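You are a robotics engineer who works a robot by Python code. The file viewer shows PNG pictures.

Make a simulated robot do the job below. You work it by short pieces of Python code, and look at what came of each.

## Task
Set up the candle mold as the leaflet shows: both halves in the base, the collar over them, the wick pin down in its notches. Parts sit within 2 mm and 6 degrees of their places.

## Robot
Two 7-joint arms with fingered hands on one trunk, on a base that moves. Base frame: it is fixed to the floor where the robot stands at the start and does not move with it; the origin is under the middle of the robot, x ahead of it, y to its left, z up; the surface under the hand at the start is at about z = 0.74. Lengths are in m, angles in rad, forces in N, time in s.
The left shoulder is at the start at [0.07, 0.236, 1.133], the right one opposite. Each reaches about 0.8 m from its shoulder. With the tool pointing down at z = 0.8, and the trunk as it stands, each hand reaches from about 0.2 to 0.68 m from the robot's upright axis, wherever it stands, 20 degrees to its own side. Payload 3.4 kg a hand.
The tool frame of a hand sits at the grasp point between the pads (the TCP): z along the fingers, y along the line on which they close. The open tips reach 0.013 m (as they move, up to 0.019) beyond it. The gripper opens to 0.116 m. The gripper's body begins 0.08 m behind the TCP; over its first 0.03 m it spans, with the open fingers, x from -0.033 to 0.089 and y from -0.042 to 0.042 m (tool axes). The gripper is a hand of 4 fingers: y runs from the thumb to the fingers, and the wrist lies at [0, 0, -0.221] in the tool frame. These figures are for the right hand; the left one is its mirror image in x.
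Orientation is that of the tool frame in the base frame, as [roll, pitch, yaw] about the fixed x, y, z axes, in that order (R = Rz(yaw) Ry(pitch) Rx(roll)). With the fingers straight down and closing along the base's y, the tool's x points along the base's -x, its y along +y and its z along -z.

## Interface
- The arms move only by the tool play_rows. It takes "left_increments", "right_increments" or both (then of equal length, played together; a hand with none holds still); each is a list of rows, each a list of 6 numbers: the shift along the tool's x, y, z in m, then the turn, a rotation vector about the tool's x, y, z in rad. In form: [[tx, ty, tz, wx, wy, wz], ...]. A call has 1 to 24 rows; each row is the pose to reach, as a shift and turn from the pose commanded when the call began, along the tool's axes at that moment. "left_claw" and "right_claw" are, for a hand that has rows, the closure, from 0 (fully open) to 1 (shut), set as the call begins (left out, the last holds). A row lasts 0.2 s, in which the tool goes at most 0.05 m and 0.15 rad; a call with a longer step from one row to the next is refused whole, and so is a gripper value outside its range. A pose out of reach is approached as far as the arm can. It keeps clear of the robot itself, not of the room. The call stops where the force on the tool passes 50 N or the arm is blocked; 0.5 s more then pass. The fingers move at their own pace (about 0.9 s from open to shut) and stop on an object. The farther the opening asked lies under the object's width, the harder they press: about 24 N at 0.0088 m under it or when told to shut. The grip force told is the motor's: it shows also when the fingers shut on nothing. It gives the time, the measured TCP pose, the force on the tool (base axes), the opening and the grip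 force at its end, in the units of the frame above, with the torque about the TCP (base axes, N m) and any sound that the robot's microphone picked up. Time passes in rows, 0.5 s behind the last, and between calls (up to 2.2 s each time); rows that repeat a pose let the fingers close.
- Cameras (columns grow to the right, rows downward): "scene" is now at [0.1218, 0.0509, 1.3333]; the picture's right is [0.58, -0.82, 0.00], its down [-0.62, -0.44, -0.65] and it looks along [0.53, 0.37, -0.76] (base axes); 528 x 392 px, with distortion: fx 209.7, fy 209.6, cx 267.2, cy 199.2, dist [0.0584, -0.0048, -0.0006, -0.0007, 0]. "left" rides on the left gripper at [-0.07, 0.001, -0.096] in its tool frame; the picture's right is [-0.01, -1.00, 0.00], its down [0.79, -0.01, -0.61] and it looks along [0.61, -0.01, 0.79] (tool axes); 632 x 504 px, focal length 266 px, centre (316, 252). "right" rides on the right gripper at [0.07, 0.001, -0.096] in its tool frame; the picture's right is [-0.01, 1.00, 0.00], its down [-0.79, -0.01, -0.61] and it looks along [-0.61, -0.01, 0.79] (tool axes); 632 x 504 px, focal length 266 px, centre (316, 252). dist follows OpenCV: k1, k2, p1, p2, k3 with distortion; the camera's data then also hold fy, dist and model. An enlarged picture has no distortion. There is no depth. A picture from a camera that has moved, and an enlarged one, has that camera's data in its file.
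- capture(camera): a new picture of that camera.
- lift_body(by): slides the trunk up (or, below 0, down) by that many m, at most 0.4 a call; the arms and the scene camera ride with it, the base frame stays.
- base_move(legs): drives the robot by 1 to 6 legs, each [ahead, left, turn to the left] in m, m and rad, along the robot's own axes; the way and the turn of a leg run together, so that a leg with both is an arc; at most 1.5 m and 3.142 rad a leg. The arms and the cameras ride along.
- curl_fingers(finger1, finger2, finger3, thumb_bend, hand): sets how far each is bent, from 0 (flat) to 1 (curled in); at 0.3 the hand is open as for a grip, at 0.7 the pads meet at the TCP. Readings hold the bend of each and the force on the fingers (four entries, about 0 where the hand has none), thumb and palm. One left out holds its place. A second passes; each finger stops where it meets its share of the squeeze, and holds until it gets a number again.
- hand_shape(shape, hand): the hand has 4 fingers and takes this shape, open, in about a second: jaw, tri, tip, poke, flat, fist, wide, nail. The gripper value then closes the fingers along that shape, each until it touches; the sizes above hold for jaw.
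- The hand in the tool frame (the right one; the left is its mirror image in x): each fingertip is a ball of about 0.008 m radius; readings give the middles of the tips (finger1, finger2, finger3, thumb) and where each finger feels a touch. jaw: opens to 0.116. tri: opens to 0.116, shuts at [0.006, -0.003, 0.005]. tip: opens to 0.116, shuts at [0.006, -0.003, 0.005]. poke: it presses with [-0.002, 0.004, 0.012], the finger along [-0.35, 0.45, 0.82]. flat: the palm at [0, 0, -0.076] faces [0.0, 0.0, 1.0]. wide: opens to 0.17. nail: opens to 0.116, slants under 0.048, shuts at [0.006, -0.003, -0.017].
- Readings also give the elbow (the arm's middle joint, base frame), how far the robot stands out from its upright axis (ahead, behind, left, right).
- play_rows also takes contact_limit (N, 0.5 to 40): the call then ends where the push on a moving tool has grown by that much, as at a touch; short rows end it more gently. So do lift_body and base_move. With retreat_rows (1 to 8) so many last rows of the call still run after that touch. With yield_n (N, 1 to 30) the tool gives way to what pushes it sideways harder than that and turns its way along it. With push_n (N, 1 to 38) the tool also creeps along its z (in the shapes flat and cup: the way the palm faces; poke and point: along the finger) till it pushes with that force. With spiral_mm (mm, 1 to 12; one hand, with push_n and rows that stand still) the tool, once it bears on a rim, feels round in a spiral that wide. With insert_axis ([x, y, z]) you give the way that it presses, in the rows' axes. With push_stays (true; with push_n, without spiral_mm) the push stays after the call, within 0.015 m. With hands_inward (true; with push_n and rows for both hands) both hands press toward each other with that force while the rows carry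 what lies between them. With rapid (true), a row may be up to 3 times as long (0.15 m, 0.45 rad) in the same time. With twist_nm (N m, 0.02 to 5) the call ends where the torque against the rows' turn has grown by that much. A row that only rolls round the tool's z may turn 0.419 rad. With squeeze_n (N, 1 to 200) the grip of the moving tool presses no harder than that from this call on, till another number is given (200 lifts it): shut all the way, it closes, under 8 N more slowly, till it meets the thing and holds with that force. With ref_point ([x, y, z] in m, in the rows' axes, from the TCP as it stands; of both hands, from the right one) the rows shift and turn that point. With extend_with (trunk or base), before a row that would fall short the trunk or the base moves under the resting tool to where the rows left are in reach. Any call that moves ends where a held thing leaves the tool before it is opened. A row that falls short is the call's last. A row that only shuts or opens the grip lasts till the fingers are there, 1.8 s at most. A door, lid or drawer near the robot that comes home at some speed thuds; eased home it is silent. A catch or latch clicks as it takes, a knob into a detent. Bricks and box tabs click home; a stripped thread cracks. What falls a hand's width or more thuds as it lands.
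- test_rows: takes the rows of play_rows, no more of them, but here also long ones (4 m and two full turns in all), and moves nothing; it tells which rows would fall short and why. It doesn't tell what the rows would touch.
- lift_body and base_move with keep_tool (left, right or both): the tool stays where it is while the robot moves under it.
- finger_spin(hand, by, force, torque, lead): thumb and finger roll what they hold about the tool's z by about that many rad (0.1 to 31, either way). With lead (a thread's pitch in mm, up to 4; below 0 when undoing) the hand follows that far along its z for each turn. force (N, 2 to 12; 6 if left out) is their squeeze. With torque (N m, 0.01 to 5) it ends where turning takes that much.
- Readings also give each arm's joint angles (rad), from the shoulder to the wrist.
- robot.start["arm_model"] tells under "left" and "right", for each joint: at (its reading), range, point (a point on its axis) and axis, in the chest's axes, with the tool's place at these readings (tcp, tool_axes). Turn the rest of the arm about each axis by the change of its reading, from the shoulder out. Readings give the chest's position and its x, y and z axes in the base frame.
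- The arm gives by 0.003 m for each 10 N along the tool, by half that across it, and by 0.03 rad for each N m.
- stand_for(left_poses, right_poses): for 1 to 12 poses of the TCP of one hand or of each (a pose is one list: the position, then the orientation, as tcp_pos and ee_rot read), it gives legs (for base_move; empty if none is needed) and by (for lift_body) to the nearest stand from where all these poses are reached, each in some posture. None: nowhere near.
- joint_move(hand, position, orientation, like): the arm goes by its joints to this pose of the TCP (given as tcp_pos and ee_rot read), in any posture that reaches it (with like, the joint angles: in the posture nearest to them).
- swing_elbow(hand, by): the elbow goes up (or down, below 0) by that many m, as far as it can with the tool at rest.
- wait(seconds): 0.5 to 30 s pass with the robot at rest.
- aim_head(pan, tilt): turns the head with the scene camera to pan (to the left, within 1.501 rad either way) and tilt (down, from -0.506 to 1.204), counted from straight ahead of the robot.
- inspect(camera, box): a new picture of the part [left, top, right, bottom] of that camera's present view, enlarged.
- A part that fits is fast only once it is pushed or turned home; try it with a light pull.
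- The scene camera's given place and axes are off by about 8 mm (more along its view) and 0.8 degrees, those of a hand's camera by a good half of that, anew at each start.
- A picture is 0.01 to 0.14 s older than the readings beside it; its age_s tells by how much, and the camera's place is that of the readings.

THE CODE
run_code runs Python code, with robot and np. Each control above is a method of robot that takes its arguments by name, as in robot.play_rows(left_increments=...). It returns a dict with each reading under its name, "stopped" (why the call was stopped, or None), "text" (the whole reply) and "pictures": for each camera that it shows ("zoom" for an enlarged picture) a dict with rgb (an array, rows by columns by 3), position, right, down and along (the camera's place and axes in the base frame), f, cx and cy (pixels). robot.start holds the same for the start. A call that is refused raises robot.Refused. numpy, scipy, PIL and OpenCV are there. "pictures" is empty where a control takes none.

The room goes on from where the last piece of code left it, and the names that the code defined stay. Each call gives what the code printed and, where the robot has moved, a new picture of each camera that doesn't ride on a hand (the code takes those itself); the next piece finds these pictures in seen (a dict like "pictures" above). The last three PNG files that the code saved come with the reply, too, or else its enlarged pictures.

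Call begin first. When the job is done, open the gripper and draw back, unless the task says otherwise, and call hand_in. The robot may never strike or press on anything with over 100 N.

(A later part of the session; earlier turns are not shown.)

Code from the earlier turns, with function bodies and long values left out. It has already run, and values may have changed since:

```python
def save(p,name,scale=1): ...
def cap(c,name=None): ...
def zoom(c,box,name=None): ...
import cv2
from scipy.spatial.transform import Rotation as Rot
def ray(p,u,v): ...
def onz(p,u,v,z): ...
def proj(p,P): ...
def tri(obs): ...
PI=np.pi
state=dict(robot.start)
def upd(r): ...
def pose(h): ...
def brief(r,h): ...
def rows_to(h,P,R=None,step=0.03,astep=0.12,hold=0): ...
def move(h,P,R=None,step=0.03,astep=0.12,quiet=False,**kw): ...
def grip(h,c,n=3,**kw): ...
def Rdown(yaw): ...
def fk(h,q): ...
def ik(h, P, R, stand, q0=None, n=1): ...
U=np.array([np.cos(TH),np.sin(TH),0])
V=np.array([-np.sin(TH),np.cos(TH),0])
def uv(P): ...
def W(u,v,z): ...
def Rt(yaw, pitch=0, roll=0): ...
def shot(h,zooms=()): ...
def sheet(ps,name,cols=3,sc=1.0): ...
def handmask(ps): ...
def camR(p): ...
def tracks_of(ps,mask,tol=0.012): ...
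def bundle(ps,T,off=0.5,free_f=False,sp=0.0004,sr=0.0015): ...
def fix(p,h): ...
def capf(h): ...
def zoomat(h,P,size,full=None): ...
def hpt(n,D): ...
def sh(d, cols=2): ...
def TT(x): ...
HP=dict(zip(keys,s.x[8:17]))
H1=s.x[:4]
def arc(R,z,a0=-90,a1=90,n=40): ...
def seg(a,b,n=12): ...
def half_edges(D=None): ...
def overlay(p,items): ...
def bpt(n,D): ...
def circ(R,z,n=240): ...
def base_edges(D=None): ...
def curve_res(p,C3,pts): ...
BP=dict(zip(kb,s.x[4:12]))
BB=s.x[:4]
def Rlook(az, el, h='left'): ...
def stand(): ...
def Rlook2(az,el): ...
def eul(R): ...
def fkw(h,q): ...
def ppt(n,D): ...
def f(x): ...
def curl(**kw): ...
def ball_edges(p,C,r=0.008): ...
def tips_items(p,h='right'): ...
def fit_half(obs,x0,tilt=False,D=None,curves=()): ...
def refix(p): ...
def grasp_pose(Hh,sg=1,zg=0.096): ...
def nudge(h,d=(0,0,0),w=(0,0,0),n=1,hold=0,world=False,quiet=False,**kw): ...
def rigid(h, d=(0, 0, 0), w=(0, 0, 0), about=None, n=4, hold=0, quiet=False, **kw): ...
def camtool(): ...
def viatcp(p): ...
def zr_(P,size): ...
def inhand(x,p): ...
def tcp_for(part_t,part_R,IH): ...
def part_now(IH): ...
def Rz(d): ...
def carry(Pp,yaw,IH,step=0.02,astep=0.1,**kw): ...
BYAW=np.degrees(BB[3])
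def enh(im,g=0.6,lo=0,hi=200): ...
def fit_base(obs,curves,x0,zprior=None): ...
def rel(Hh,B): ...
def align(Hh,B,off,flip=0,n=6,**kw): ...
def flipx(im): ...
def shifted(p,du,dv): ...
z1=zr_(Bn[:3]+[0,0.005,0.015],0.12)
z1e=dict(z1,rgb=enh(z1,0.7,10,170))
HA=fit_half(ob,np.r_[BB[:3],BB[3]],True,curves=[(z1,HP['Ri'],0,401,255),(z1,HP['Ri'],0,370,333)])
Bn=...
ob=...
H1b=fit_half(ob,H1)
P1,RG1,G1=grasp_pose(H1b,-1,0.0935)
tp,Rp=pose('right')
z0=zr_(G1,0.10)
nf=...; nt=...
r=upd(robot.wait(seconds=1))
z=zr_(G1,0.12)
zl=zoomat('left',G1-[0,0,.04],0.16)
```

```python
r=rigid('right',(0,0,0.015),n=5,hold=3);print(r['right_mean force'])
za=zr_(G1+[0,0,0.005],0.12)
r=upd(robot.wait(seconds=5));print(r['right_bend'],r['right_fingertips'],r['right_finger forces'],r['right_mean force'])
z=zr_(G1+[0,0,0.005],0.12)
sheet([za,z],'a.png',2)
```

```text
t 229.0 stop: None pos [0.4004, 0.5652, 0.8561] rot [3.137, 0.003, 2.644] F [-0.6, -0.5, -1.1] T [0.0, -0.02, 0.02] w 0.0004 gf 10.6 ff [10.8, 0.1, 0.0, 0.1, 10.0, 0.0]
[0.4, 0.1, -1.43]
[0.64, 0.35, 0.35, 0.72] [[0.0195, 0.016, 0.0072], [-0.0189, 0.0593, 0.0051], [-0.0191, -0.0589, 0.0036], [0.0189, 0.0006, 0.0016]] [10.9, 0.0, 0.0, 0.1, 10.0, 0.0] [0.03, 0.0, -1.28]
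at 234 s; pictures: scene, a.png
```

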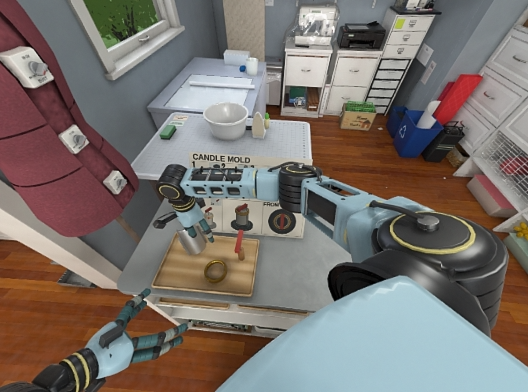

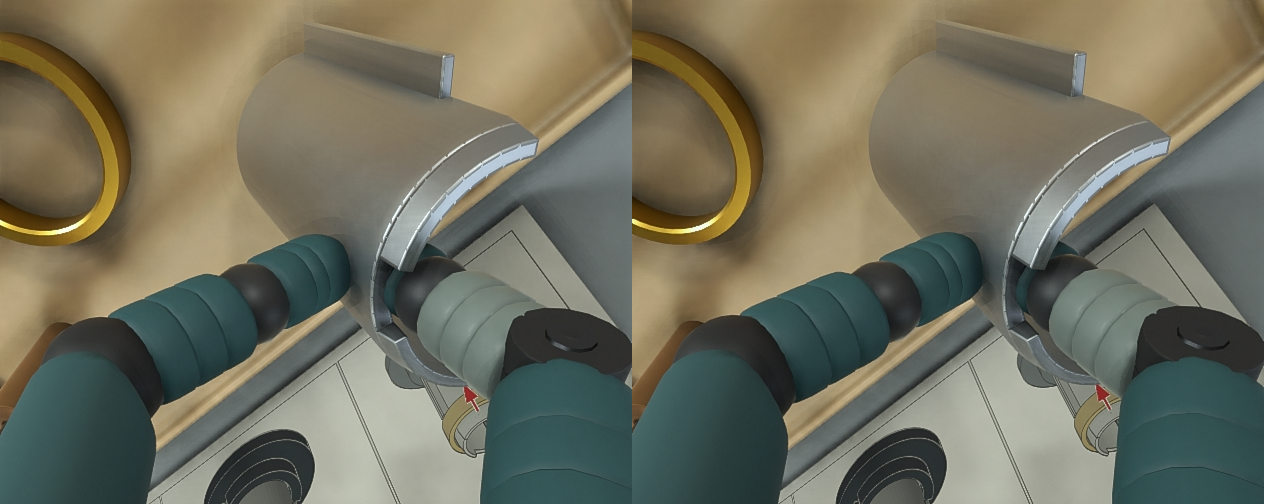

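```python
ob=[(z,*a) for a in [('eo-',536,138),('ei-',535,156),('no-',401,268),('ni-',412,271),('no+',395,339),('ni+',406,338),('r0-',454,56),('rt-',443,54),('rb-',304,24),('rw-',305,52),('fo-',381,258)]]
Ht=fit_half(ob,H1b,True,curves=[(z,HP['Ro'],0,237,148),(z,HP['Ro'],0,260,80)])
IH=inhand(Ht,z);print(IH)
t,R=TT(Ht);tp,Rp=pose('right')
for a in state['right_fingertips']: print('tip in half frame',R.T@(tp+Rp@np.array(a)-t))
o1=overlay(z,[(half_edges(),TT(Ht),(255,0,0))])
print('upright bottom z',(t+R@[0.0274,0,0.092])[2]-0.092)
rigid('right',(0,0,0),(-Ht[4],-Ht[5],0),about=t+R@[0.0274,0,0.092],n=10)
r=upd(robot.wait(seconds=2));print(r['right_bend'],r['right_fingertips'],r['right_finger forces'],r['right_mean force'],r['right_joint angles'])
z=zr_(part_now(IH)[0]+part_now(IH)[1]@[0.01,0,0.08],0.125);zl=zoomat('left',G1-[0,0,.03],0.18)
sheet([o1,z,overlay(z,[(half_edges(),part_now(IH),(255,0,0))]),zl['rgb'][::-1,::-1]],'a.png',2)
```

```text
fit [0.3837 0.5724 0.7556] [-116.8302  -20.3159   10.4512] res med/max 0.56 5.46
(array([ 0.0183, -0.002 ,  0.1004]), array([[-0.0287, -0.9996,  0.006 ],
       [-0.9193,  0.0287,  0.3924],
       [-0.3924,  0.0058, -0.9198]]))
tip in half frame [ 0.02   -0.0012  0.0928]
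tip in half frame [-0.0179  0.0384  0.1115]
tip in half frame [0.0914 0.0352 0.0665]
tip in half frame [ 0.0363 -0.0011  0.0919]
upright bottom z 0.75897266967443
t 236.6 stop: None pos [0.3998, 0.5639, 0.8533] rot [2.739, -0.011, 2.645] F [0.6, 0.0, -1.2] T [-0.04, -0.01, 0.0] w 0.0004 gf 10.4 ff [10.9, 0.1, 0.0, 0.1, 10.5, 0.0]
[0.64, 0.35, 0.35, 0.73] [[0.0195, 0.016, 0.0072], [-0.0189, 0.0593, 0.0051], [-0.0191, -0.0589, 0.0036], [0.0188, 0.0021, 0.0009]] [10.9, 0.0, 0.0, 0.0, 10.6, 0.0] [0.15, 0.17, -1.37] [0.965, 0.614, -1.367, 1.656, 0.719, -1.239, 1.075]
at 239 s; pictures: scene, a.png
```

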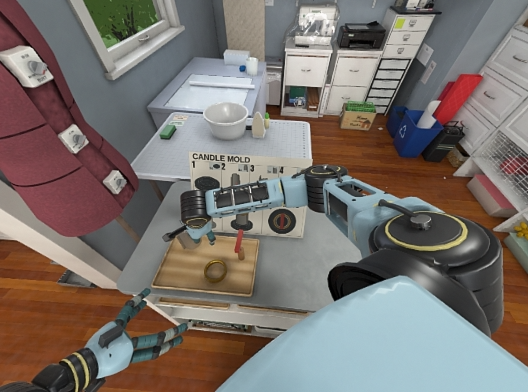

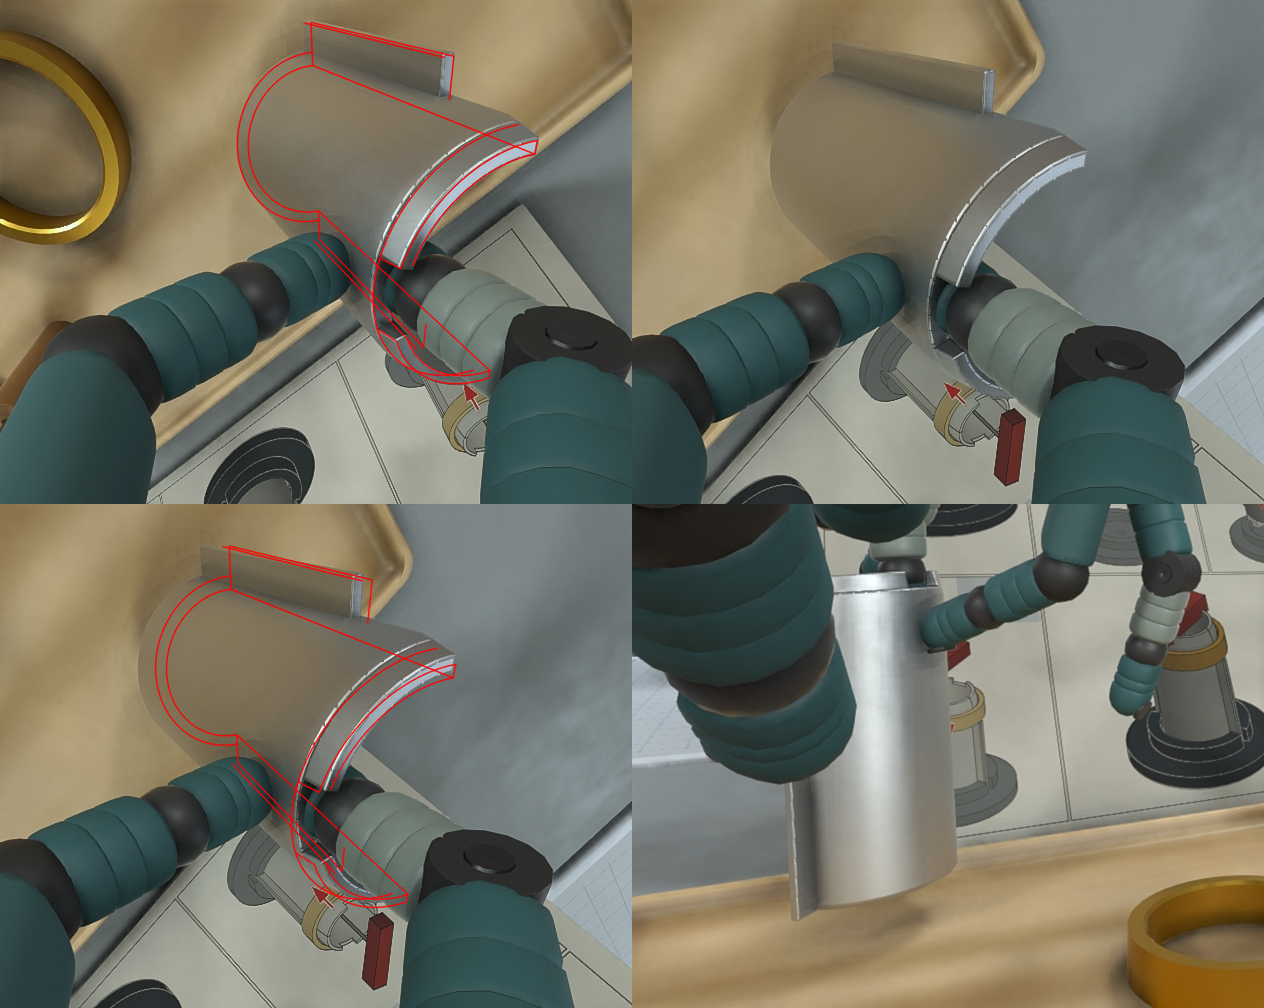

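```python
ob=[(z,n,a-632,b) for n,a,b in [('eo-',1086,151),('ei-',1084,166),('no-',959,286),('ni-',971,286),('no+',953,360),('ni+',964,355),('r0-',994,71),('rt-',985,69),('rb-',833,43),('rw-',834,71),('fo-',935,274)]]
Ht=fit_half(ob,H1b,True,curves=[(z,HP['Ro'],0,138,165),(z,HP['Ro'],0,163,95)])
IH=inhand(Ht,z);print(IH)
t,R=TT(Ht);tp,Rp=pose('right')
for a in state['right_fingertips']: print('tip in half frame',R.T@(tp+Rp@np.array(a)-t))
rigid('right',(0,0,0),(-Ht[4],-Ht[5],0),about=t+R@[0.0274,0,0.092],n=3)
za=zr_(part_now(IH)[0]+part_now(IH)[1]@[0.01,0,0.08],0.125)
r=upd(robot.wait(seconds=10));print('\n'.join(l for l in r['text'].split('\n') if l.startswith('right')))
z=zr_(part_now(IH)[0]+part_now(IH)[1]@[0.01,0,0.08],0.125)
sheet([overlay(za,[(half_edges(),part_now(IH),(255,0,0))]),overlay(z,[(half_edges(),part_now(IH),(255,0,0))])],'a.png',2)
```

```text
fit [0.3974 0.6007 0.7596] [-115.4558   -3.626     1.8158] res med/max 0.7 3.13
(array([ 0.0188, -0.0083,  0.0987]), array([[-0.0506, -0.9987,  0.0112],
       [-0.8891,  0.0501,  0.4549],
       [-0.4549,  0.0131, -0.8904]]))
tip in half frame [ 0.02   -0.0007  0.0925]
tip in half frame [-0.0156  0.0398  0.1136]
tip in half frame [0.0902 0.0341 0.0612]
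tip in half frame [ 0.0353 -0.0008  0.0918]
t 239.5 stop: None pos [0.4001, 0.5635, 0.853] rot [2.672, -0.011, 2.647] F [-0.9, -0.3, -2.2] T [-0.02, -0.03, -0.01] w 0.0004 gf 11.0 ff [11.0, 0.0, 0.1, 0.0, 10.8, 0.0]
right_tcp_pos: [0.4001, 0.5635, 0.8529]
right_ee_rot: [2.672, -0.011, 2.647]
right_ft_force: [0.0, -0.3, -2.0]
right_mean force: [-0.04, 0.01, -1.39]
right_torque: [-0.07, -0.03, -0.02]
right_grip_width: 0.0004
right_grip_force: 10.4
right_shape: fingers
right_bend: [0.64, 0.35, 0.35, 0.73]
right_finger forces: [11.1, 0.1, 0.1, 0.1, 10.8, 0.0]
right_fingertips: [[0.0195, 0.016, 0.0072], [-0.0189, 0.0593, 0.0051], [-0.0191, -0.0589, 0.0036], [0.0188, 0.0021, 0.0009]]
right_touch: [[0.0184, 0.0118, 0.0036], -, -, [0.0176, 0.0074, 0.0026]]
right_joint angles: [0.941, 0.639, -1.377, 1.705, 0.625, -1.208, 1.131]
right_elbow: [0.4847, 0.198, 1.1008]
at 250 s; pictures: scene, a.png
```

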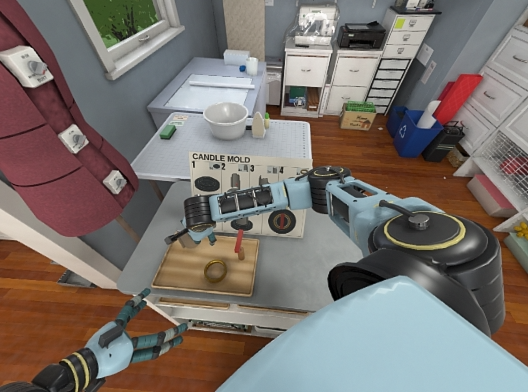

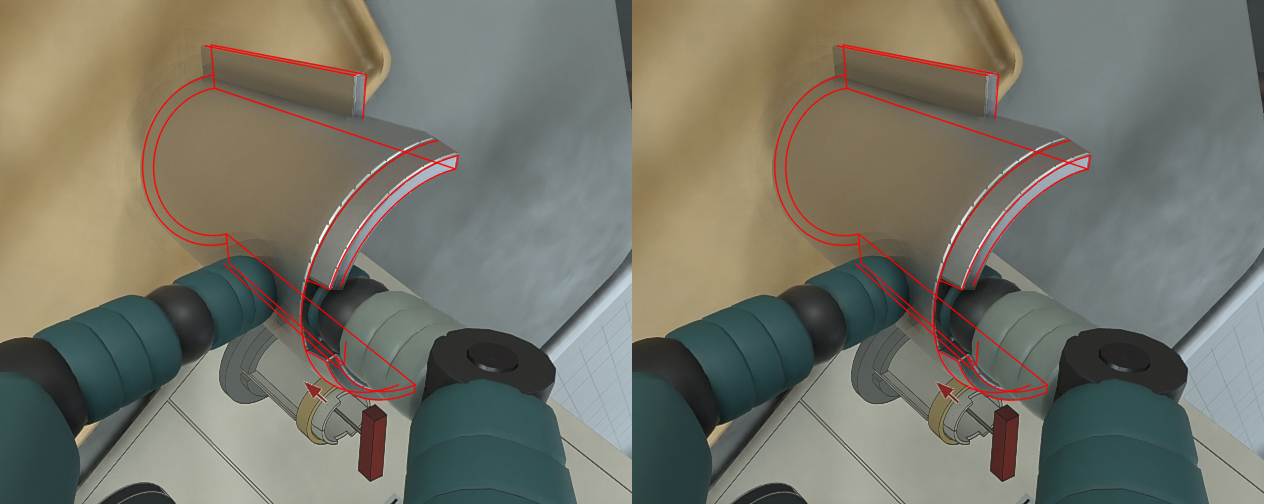

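```python
t,R=part_now(IH)
way=[(t+[0,0,0.14],-116),(W(0.56,0.30,0.90),-110),(W(0.58,0.15,0.89),-110),(W(0.62,0.0,0.86),-120),(W(0.655,-0.115,0.83),BYAW-180),(Bn[:3]-0.022*U+[0,0,0.03],BYAW-180)]
q=state['right_joint angles']
for Pp,yw in way:
    P,Rr=tcp_for(Pp,Rz(yw),IH);q,e,m,elb=ik('right',P,Rr,stand(),q0=q);print(q.round(2),round(e,4),round(m,2),uv(elb))
for Pp,yw in way[:5]:
    carry(Pp,yw,IH,step=0.012,astep=0.05)
upd(robot.wait(seconds=0.5))
z=zr_(part_now(IH)[0]+part_now(IH)[1]@[0.01,0,0.08],0.125);zl=zoomat('left',W(0.69,-0.115,0.85),0.27)
sheet([overlay(z,[(half_edges(),part_now(IH),(255,0,0))]),zl['rgb'][::-1,::-1],capf('right')],'a.png',2)
```

```text
[ 1.42  0.71 -1.55  1.88  1.   -1.34  1.21] 0.0 0.63 [0.5498 0.0846 1.2053]
[ 0.7   1.5  -0.89  2.41  1.05 -1.15  0.86] 0.0001 0.1 [ 0.5043 -0.127   1.2187]
[ 0.97  2.17 -1.41  2.49  1.34 -0.65  0.34] 0.0001 0.02 [ 0.3812 -0.2111  1.3156]
[ 0.88  2.4  -1.65  2.24  1.88 -0.37 -0.35] 0.0001 0.17 [ 0.3307 -0.2126  1.3513]
[-0.2   2.39 -1.34  2.21  2.27  0.38  0.33] 0.0001 0.18 [ 0.4595 -0.0818  1.4138]
[-0.4   2.2  -1.13  1.98  2.36  0.35  0.34] 0.0001 0.36 [ 0.4967 -0.0842  1.3632]
t 252.5 stop: None pos [0.4001, 0.5637, 0.992] rot [2.67, -0.013, 2.637] F [-0.2, 0.8, -1.3] T [-0.08, 0.01, 0.01] w 0.0003 gf 11.1 ff [11.2, 0.1, 0.0, 0.0, 11.0, 0.0]
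t 256.9 stop: None pos [0.4751, 0.3835, 0.9906] rot [2.671, -0.005, 2.742] F [0.5, -0.3, -2.4] T [-0.05, -0.01, -0.03] w 0.0002 gf 10.8 ff [11.1, 0.0, 0.1, 0.0, 10.8, 0.0]
t 260.1 stop: None pos [0.5288, 0.2451, 0.9807] rot [2.665, -0.012, 2.743] F [0.0, -0.2, -0.9] T [-0.04, -0.03, -0.01] w 0.0002 gf 10.4 ff [11.3, 0.0, 0.1, 0.0, 11.0, 0.0]
t 263.5 stop: None pos [0.5985, 0.1071, 0.9514] rot [2.668, -0.012, 2.568] F [-0.4, -0.3, -1.6] T [0.0, 0.0, 0.0] w 0.0 gf 11.6 ff [11.5, 0.0, 0.0, 0.1, 11.2, 0.0]
t 267.2 stop: None pos [0.631, 0.0189, 0.9204] rot [2.67, -0.012, 1.779] F [0.6, -0.3, -1.0] T [-0.05, 0.04, 0.01] w 0.0 gf 11.2 ff [11.6, 0.0, 0.0, 0.0, 11.3, 0.1]
at 268 s; pictures: scene, a.png
```

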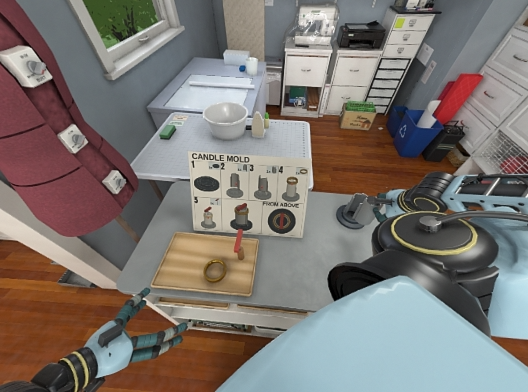

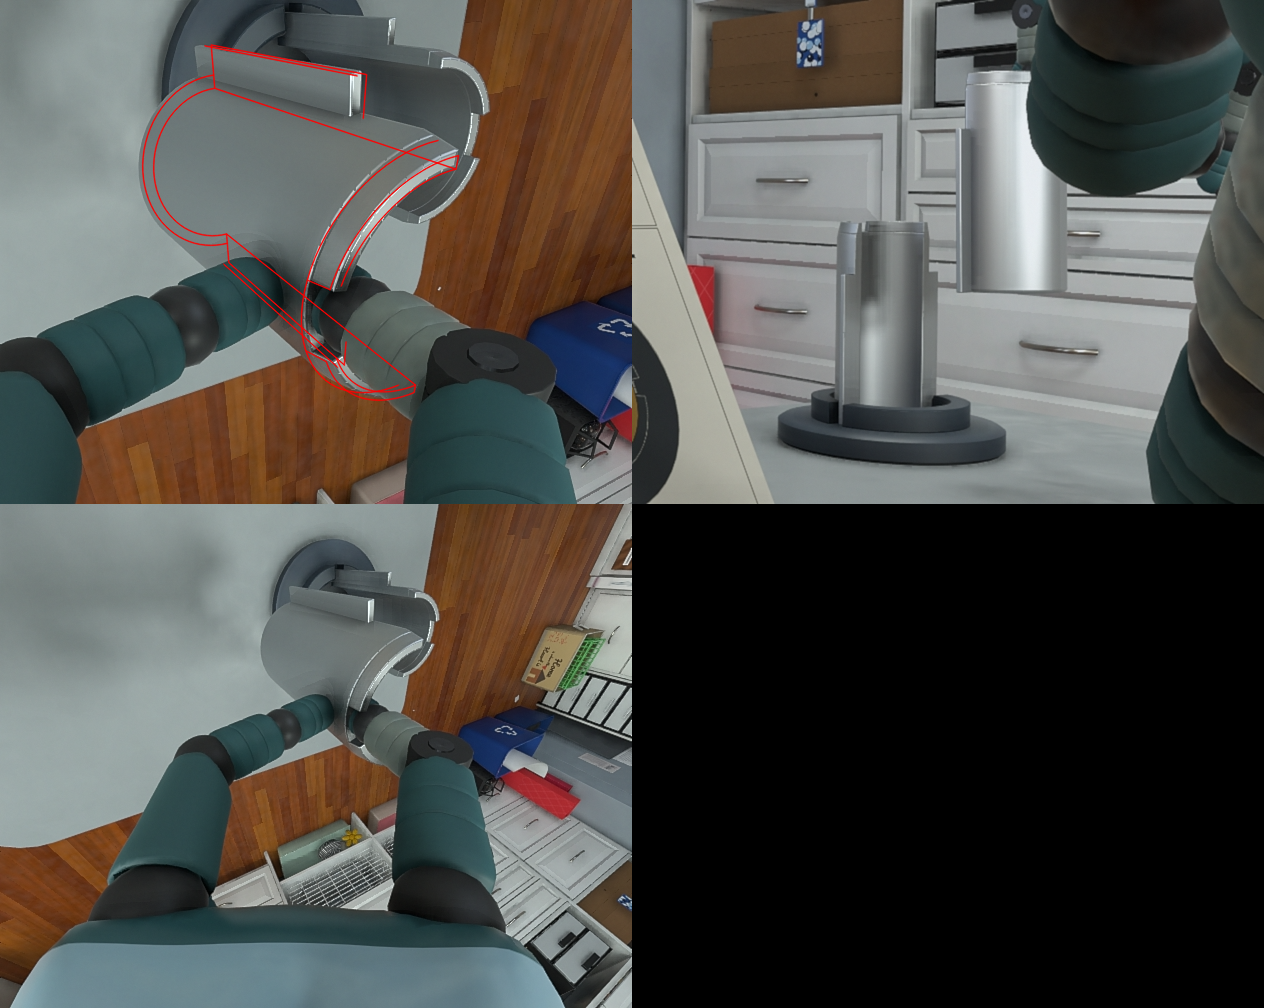

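```python
print(state['right_joint angles'])
carry(Bn[:3]-0.012*U+[0,0,0.026],BYAW-180,IH,step=0.006,astep=0.05)
upd(robot.wait(seconds=0.5));print(state['right_joint angles'])
def views2(name='a.png',B=None):
    global z,z1,zl,z1e
    z=zr_(Bn[:3]-0.01*U+[0,0,0.075],0.14);z1=zr_(Bn[:3]+[-0.005,0.005,0.02],0.125);zl=zoomat('left',BB[:3]+[0,0,0.06],0.2)
    it=[(half_edges(),part_now(IH),(255,0,0)),(base_edges(),TT(Bn),(255,255,0))]
    z1e=dict(z1,rgb=enh(z1,0.7,10,190))
    sheet([z,z1e,overlay(z,it),zl['rgb'][::-1,::-1]],name,2)
views2()
```

```text
[1.086, 2.44, -1.869, 2.215, 0.995, -0.506, 0.993]
t 270.7 stop: None pos [0.6846, 0.0354, 0.8679] rot [2.674, -0.012, 1.781] F [0.1, -0.5, -1.3] T [-0.03, 0.0, 0.0] w 0.0 gf 11.5 ff [11.7, 0.0, 0.0, 0.1, 11.4, 0.1]
[1.168, 2.157, -1.967, 1.937, 0.958, -0.469, 1.061]
at 271 s; pictures: scene, a.png
```

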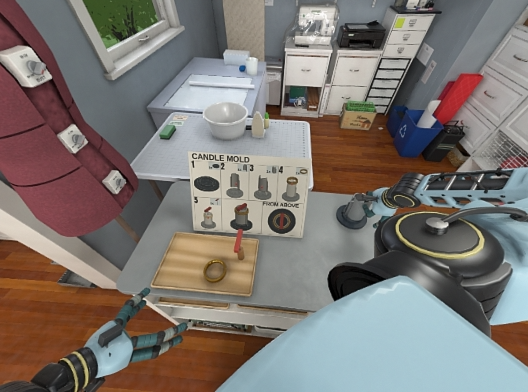

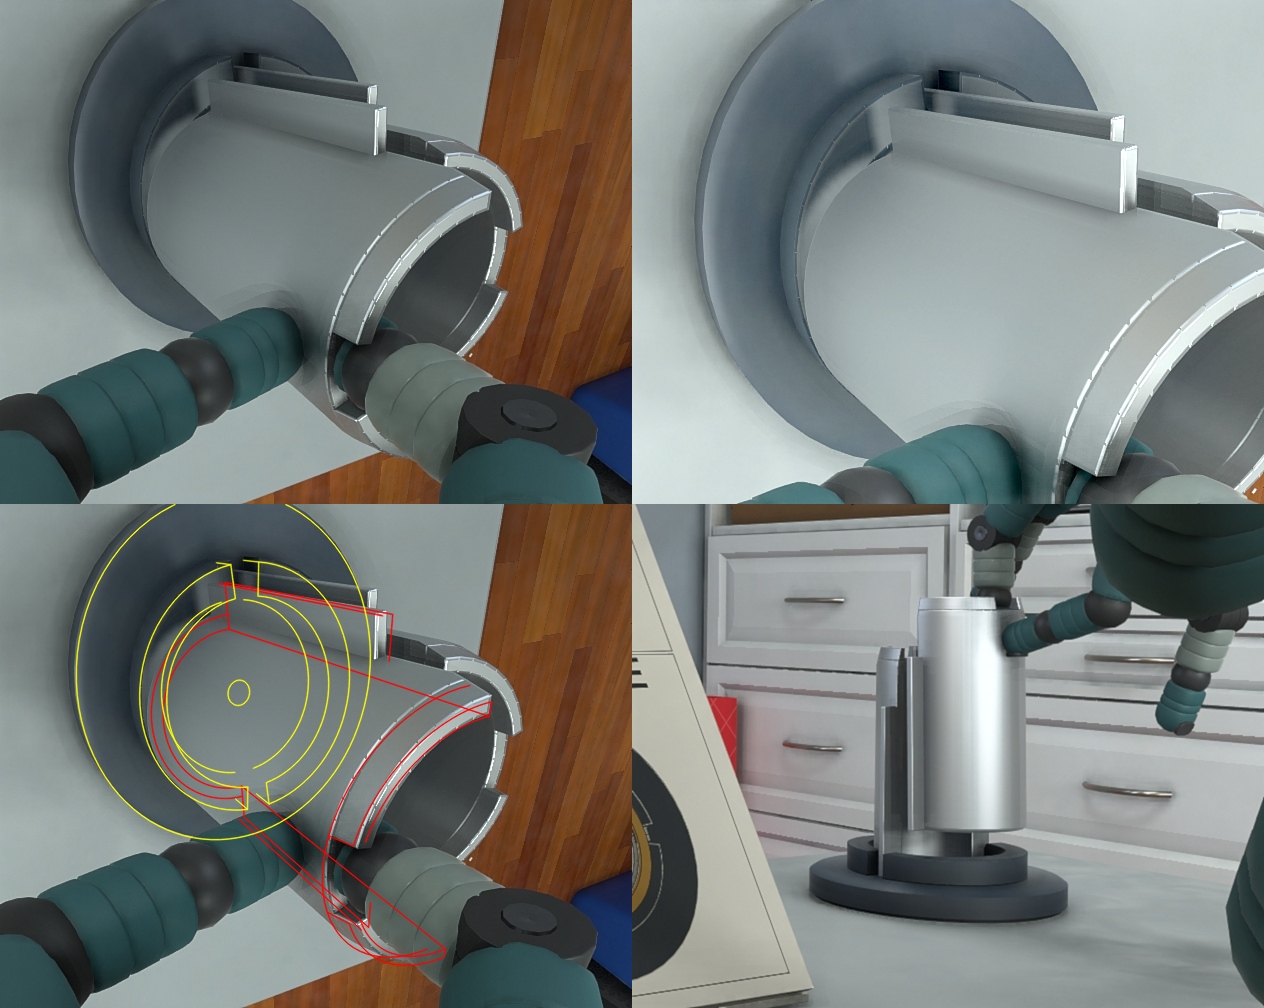

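```python
ob=[(z,*a) for a in [('eo-',490,193),('ei-',489,209),('no-',360,343),('ni-',371,342),('no+',353,420),('ni+',364,413),('r0-',386,108),('rt-',375,107),('rb-',209,82),('rw-',211,110),('fo-',331,331)]]+[(z1,*a) for a in [('r0-',505,148),('rt-',490,147),('rb-',259,111),('rw-',261,150),('no-',467,475),('ni-',482,473)]]
Ht=fit_half(ob,np.r_[Bn[:3]+[-0.012,0,.026],Bn[3]-PI],True,curves=[(z,HP['Ro'],0,147,205),(z,HP['Ro'],0,168,140),(z1,HP['Ro'],0,173,280),(z1,HP['Ro'],0,202,192)])
obA=[(z,*a) for a in [('r0+',367,86),('rt+',377,86),('eo+',446,154),('ei+',444,167),('no+',521,226),('ni+',512,229),('no-',508,291),('ni-',499,290),('b0+',234,67)]]+[(z1,*a) for a in [('r0+',480,116),('rt+',493,116),('b0+',293,89),('eo+',588,210),('ei+',585,228)]]
HA2=fit_half(obA,HA[:4])
Bm=fit_base([(z1,'o-+',290,78),(z1,'o++',328,72),(z1,'g++',306,68)],[(z1,*a) for a in [('Rp',70,230),('Rp',450,75),('Rp',150,400),('Rp',395,15),('Rb',168,250),('Rb',220,120)]],Bn,HA2[2])
rel(HA2,Bm);rel(Ht,Bm);rel(Ht,HA2)
it=[(half_edges(),TT(Ht),(255,0,0)),(base_edges(),TT(Bm),(255,255,0)),(half_edges(),TT(HA2),(0,255,0))]
def leftcheck(zl,B,it,cx=937.5,dv=3):
    q=proj(zl,circ(BP['Rb'],BP['hb'])+B[:3]);du=(631-(cx-632))+.5-(q[:,0].min()+q[:,0].max())/2
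    o=flipx(overlay(shifted(zl,du,dv),it));return cv2.resize(o[70:420,90:530],(632,504),interpolation=cv2.INTER_CUBIC)
sheet([overlay(z1e,it),overlay(z,it),leftcheck(zl,Bm,it)],'a.png',2)
```

```text
fit [0.7153 0.0626 0.7759] [-162.5258   -0.3102    1.6456] res med/max 1.47 5.24
fit [0.7295 0.0664 0.7502] [14.9667] res med/max 0.71 5.76
base [0.732  0.0664 0.7465] [15.267] res 0.5 10.78
in base frame mm [-2.4  0.7  3.7] yaw -0.3 axis [0. 0. 1.]
in base frame mm [-17.1   0.7  29.4] yaw 2.2 axis [ 0.029 -0.002  1.   ]
in base frame mm [-14.7   0.   25.7] yaw 2.5 axis [ 0.029 -0.002  1.   ]
at 271 s; pictures: a.png
```

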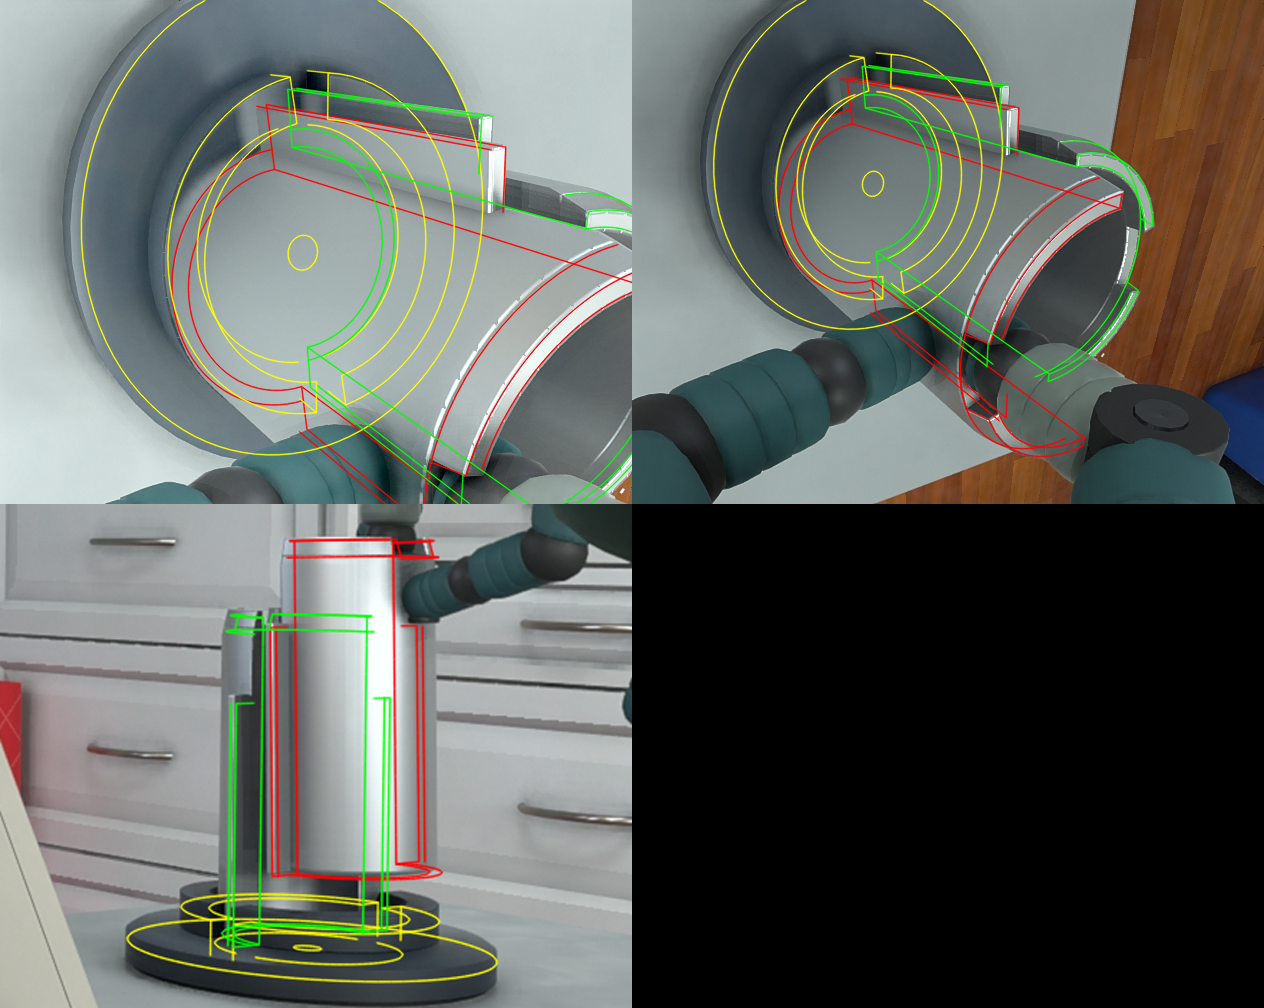

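```python
IH=inhand(Ht,z)
def align2(Hh,A,off,lean=0.0,dyaw=0,n=6,**kw):
    t,R=TT(Hh);tb,Rb=TT(A[:4]);Rg=Rb@Rot.from_rotvec([0,-lean,0]).as_matrix()@Rz(180+dyaw)
    return rigid('right',tb+Rb@np.array(off)-t,Rot.from_matrix(Rg@R.T).as_rotvec(),about=t,n=n,**kw)
Bn=np.r_[HA2[:3]+Rz(BYAW)@[0.0011,-0.0006,0],HA2[3]-np.radians(0.7)]
align2(Ht,HA2,(-0.004,-0.0003,0.0165),lean=0.015,n=10,contact_limit=3)
upd(robot.wait(seconds=0.5));print(state['right_mean force'])
views2()
```

```text
t 273.9 stop: None pos [0.691, 0.0382, 0.8573] rot [2.633, -0.017, 1.739] F [0.4, -0.8, 0.2] T [-0.04, 0.08, 0.05] w 0.0 gf 11.3 ff [11.8, 0.1, 0.0, 0.1, 11.5, 0.0]
[0.0, 0.29, -1.05]
at 274 s; pictures: scene, a.png
```

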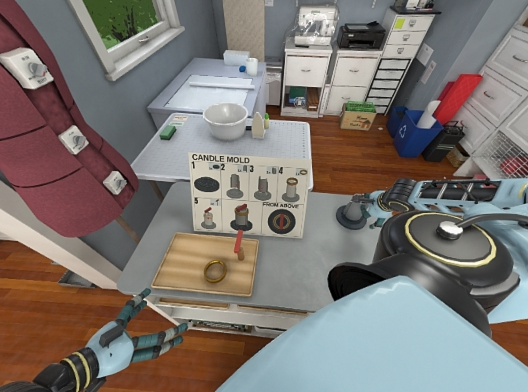

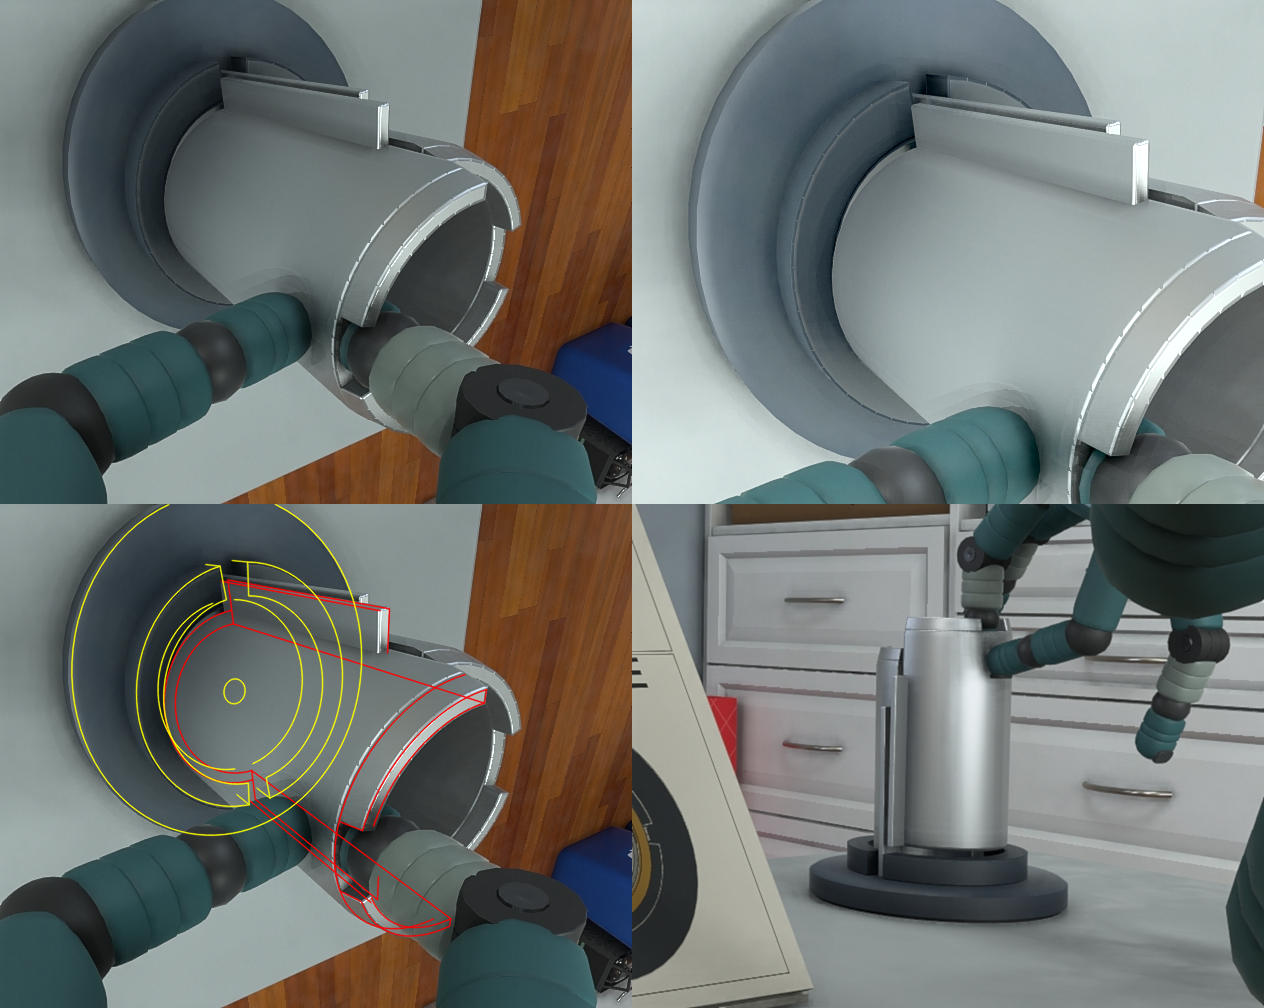

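```python
ob=[(z,*a) for a in [('eo-',485,184),('ei-',485,199),('no-',364,326),('ni-',375,323),('no+',360,400),('ni+',370,394),('r0-',389,104),('rt-',378,104),('rb-',221,79),('rw-',224,108),('fo-',339,316)]]+[(z1,*a) for a in [('r0-',517,142),('rt-',501,142),('rb-',281,106),('rw-',284,146),('no-',482,456),('ni-',498,452)]]
Ht=fit_half(ob,np.r_[Bn[:3]+[-0.004,0,.016],Bn[3]-PI],True,curves=[(z,HP['Ro'],0,164,203),(z,HP['Ro'],0,187,134),(z1,HP['Ro'],0,201,280),(z1,HP['Ro'],0,230,184)])
obA=[(z,*a) for a in [('r0+',358,91),('rt+',368,91),('no+',521,226),('ni+',512,229),('no-',508,290),('ni-',499,289),('b0+',222,70)]]+[(z1,*a) for a in [('r0+',474,122),('rt+',488,122),('b0+',283,94)]]
HA2=fit_half(obA,HA[:4])
Bm=fit_base([(z1,'o-+',277,84),(z1,'o++',316,76)],[(z1,*a) for a in [('Rp',440,80),('Rp',410,35),('Rp',170,420),('Rp',66,240),('Rb',161,250),('Rb',205,135),('Rb',200,380)]],Bn,HA2[2])
rel(HA2,Bm);rel(Ht,Bm);rel(Ht,HA2)
it=[(half_edges(),TT(Ht),(255,0,0)),(base_edges(),TT(Bm),(255,255,0)),(half_edges(),TT(HA2),(0,255,0))]
z2=zr_(Bn[:3]+0.033*V+[0,0,0.015],0.04)
sheet([overlay(z1e,it),enh(z2,0.7,10,190),leftcheck(zl,Bm,it),leftcheck(zl,Bm,[])],'a.png',2)
```

```text
fit [0.7263 0.0651 0.7674] [-164.5374    0.2008   -0.5845] res med/max 1.09 2.55
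fit [0.7288 0.0661 0.7519] [14.6442] res med/max 0.99 9.76
base [0.7302 0.0658 0.7509] [14.4485] res 0.99 12.74
in base frame mm [-1.3  0.7  1. ] yaw 0.2 axis [0. 0. 1.]
in base frame mm [-4.   0.3 16.5] yaw 1.0 axis [-0.011 -0.001  1.   ]
in base frame mm [-2.7 -0.4 15.4] yaw 0.8 axis [-0.011 -0.001  1.   ]
at 274 s; pictures: a.png
```

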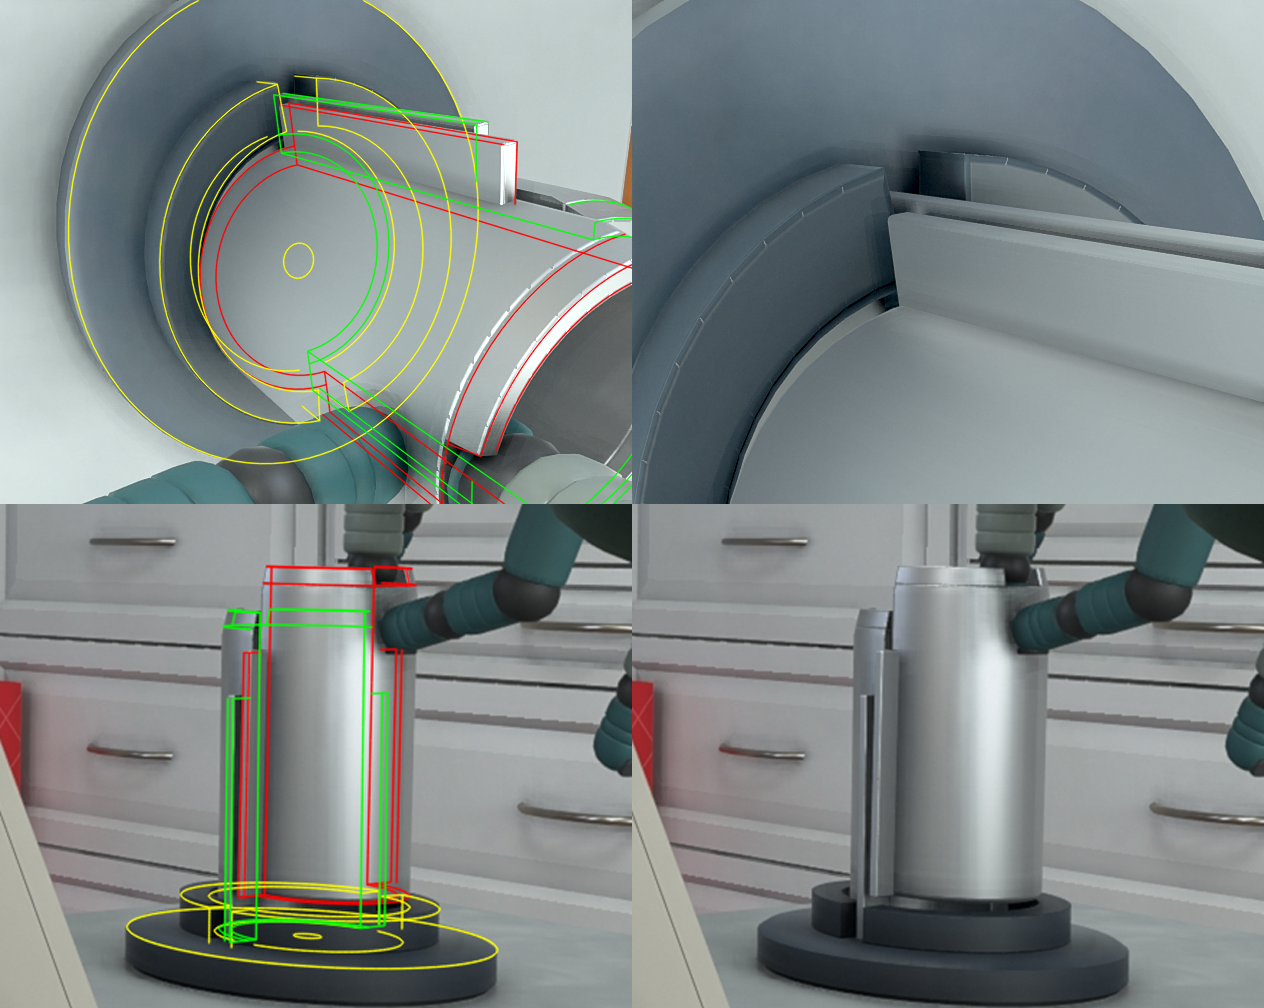

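```python
IH=inhand(Ht,z)
align2(Ht,HA2,(0.002,-0.0006,0.0140),lean=0.04,n=10,contact_limit=4)
upd(robot.wait(seconds=0.6));print(state['right_mean force'],state['right_finger forces'])
def views3():
    global z,z1,z2,zl,z1e
    z=zr_(Bn[:3]-0.01*U+[0,0,0.075],0.14);z1=zr_(Bn[:3]+[-0.005,0.005,0.02],0.125);zl=zoomat('left',BB[:3]+[0,0,0.06],0.2)
    z2=zr_(Bn[:3]+0.033*V+[0,0,0.015],0.04)
    z1e=dict(z1,rgb=enh(z1,0.7,10,190))
    sheet([z,z1e,enh(z2,0.7,10,190),leftcheck(zl,Bn,[])],'a.png',2)
views3()
```

```text
t 276.8 stop: None pos [0.6916, 0.0403, 0.8542] rot [2.6, -0.014, 1.723] F [-0.2, 0.5, -1.9] T [-0.06, 0.05, 0.01] w 0.0 gf 12.0 ff [12.1, 0.1, 0.0, 0.0, 12.2, 0.0]
[-0.52, 0.07, -1.18] [12.1, 0.0, 0.0, 0.1, 12.2, 0.1]
at 277 s; pictures: scene, a.png
```

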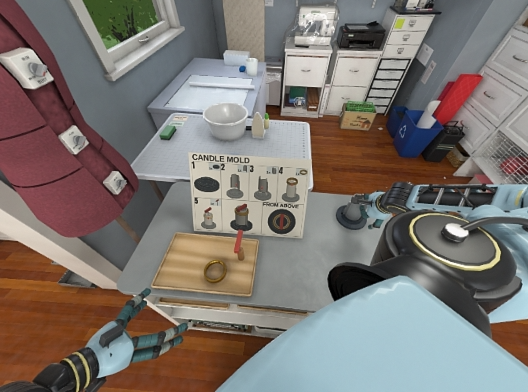

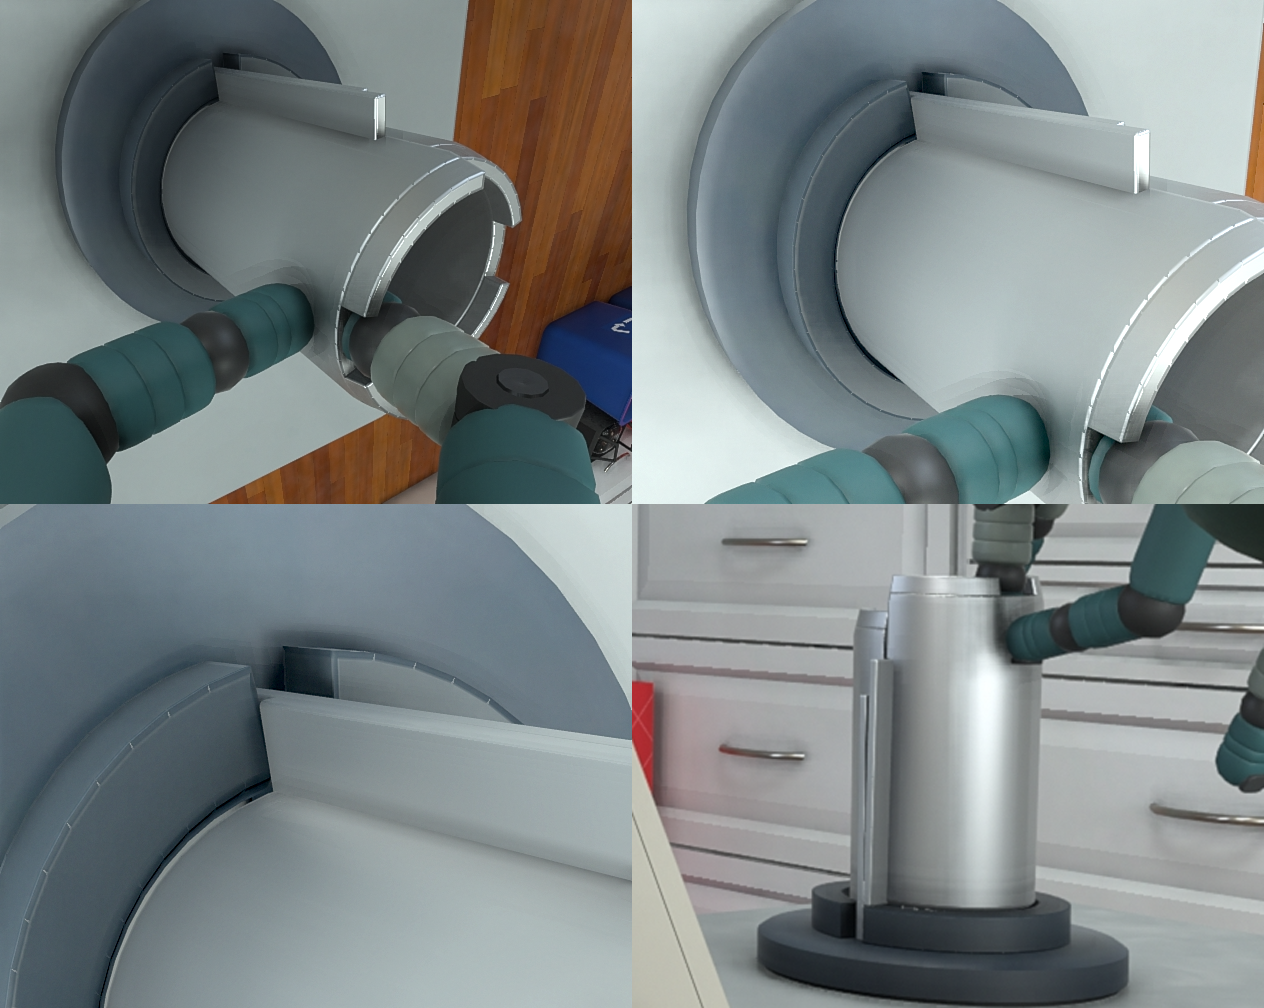

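```python
tb,Rb=TT(HA2);t,R=part_now(IH)
rigid('right',Rb@[0.0012,0,0],Rb@[0,-0.012,0],about=t,n=3,hold=2);print(state['right_mean force'])
z_start=pose('right')[0][2]
r=rigid('right',(0,0,-0.006),n=8,contact_limit=3.0)
r=upd(robot.wait(seconds=0.6));print(z_start-pose('right')[0][2],r['right_mean force'],r['right_finger forces'])
views3()
```

```text
t 278.5 stop: None pos [0.6922, 0.0384, 0.8528] rot [2.59, -0.015, 1.724] F [-0.1, 1.2, -1.1] T [-0.04, 0.05, 0.0] w 0.0 gf 11.9 ff [12.1, 0.0, 0.0, 0.0, 12.6, 0.1]
[-0.38, 0.21, -1.76]
t 280.2 stop: None pos [0.6912, 0.0389, 0.8485] rot [2.588, -0.015, 1.724] F [-0.3, -0.7, -1.0] T [-0.05, 0.03, 0.04] w 0.0 gf 11.8 ff [12.0, 0.0, 0.1, 0.0, 12.1, 0.1]
0.0042999999999999705 [-0.55, -0.27, -0.95] [11.8, 0.0, 0.0, 0.0, 12.2, 0.1]
at 281 s; pictures: scene, a.png
```

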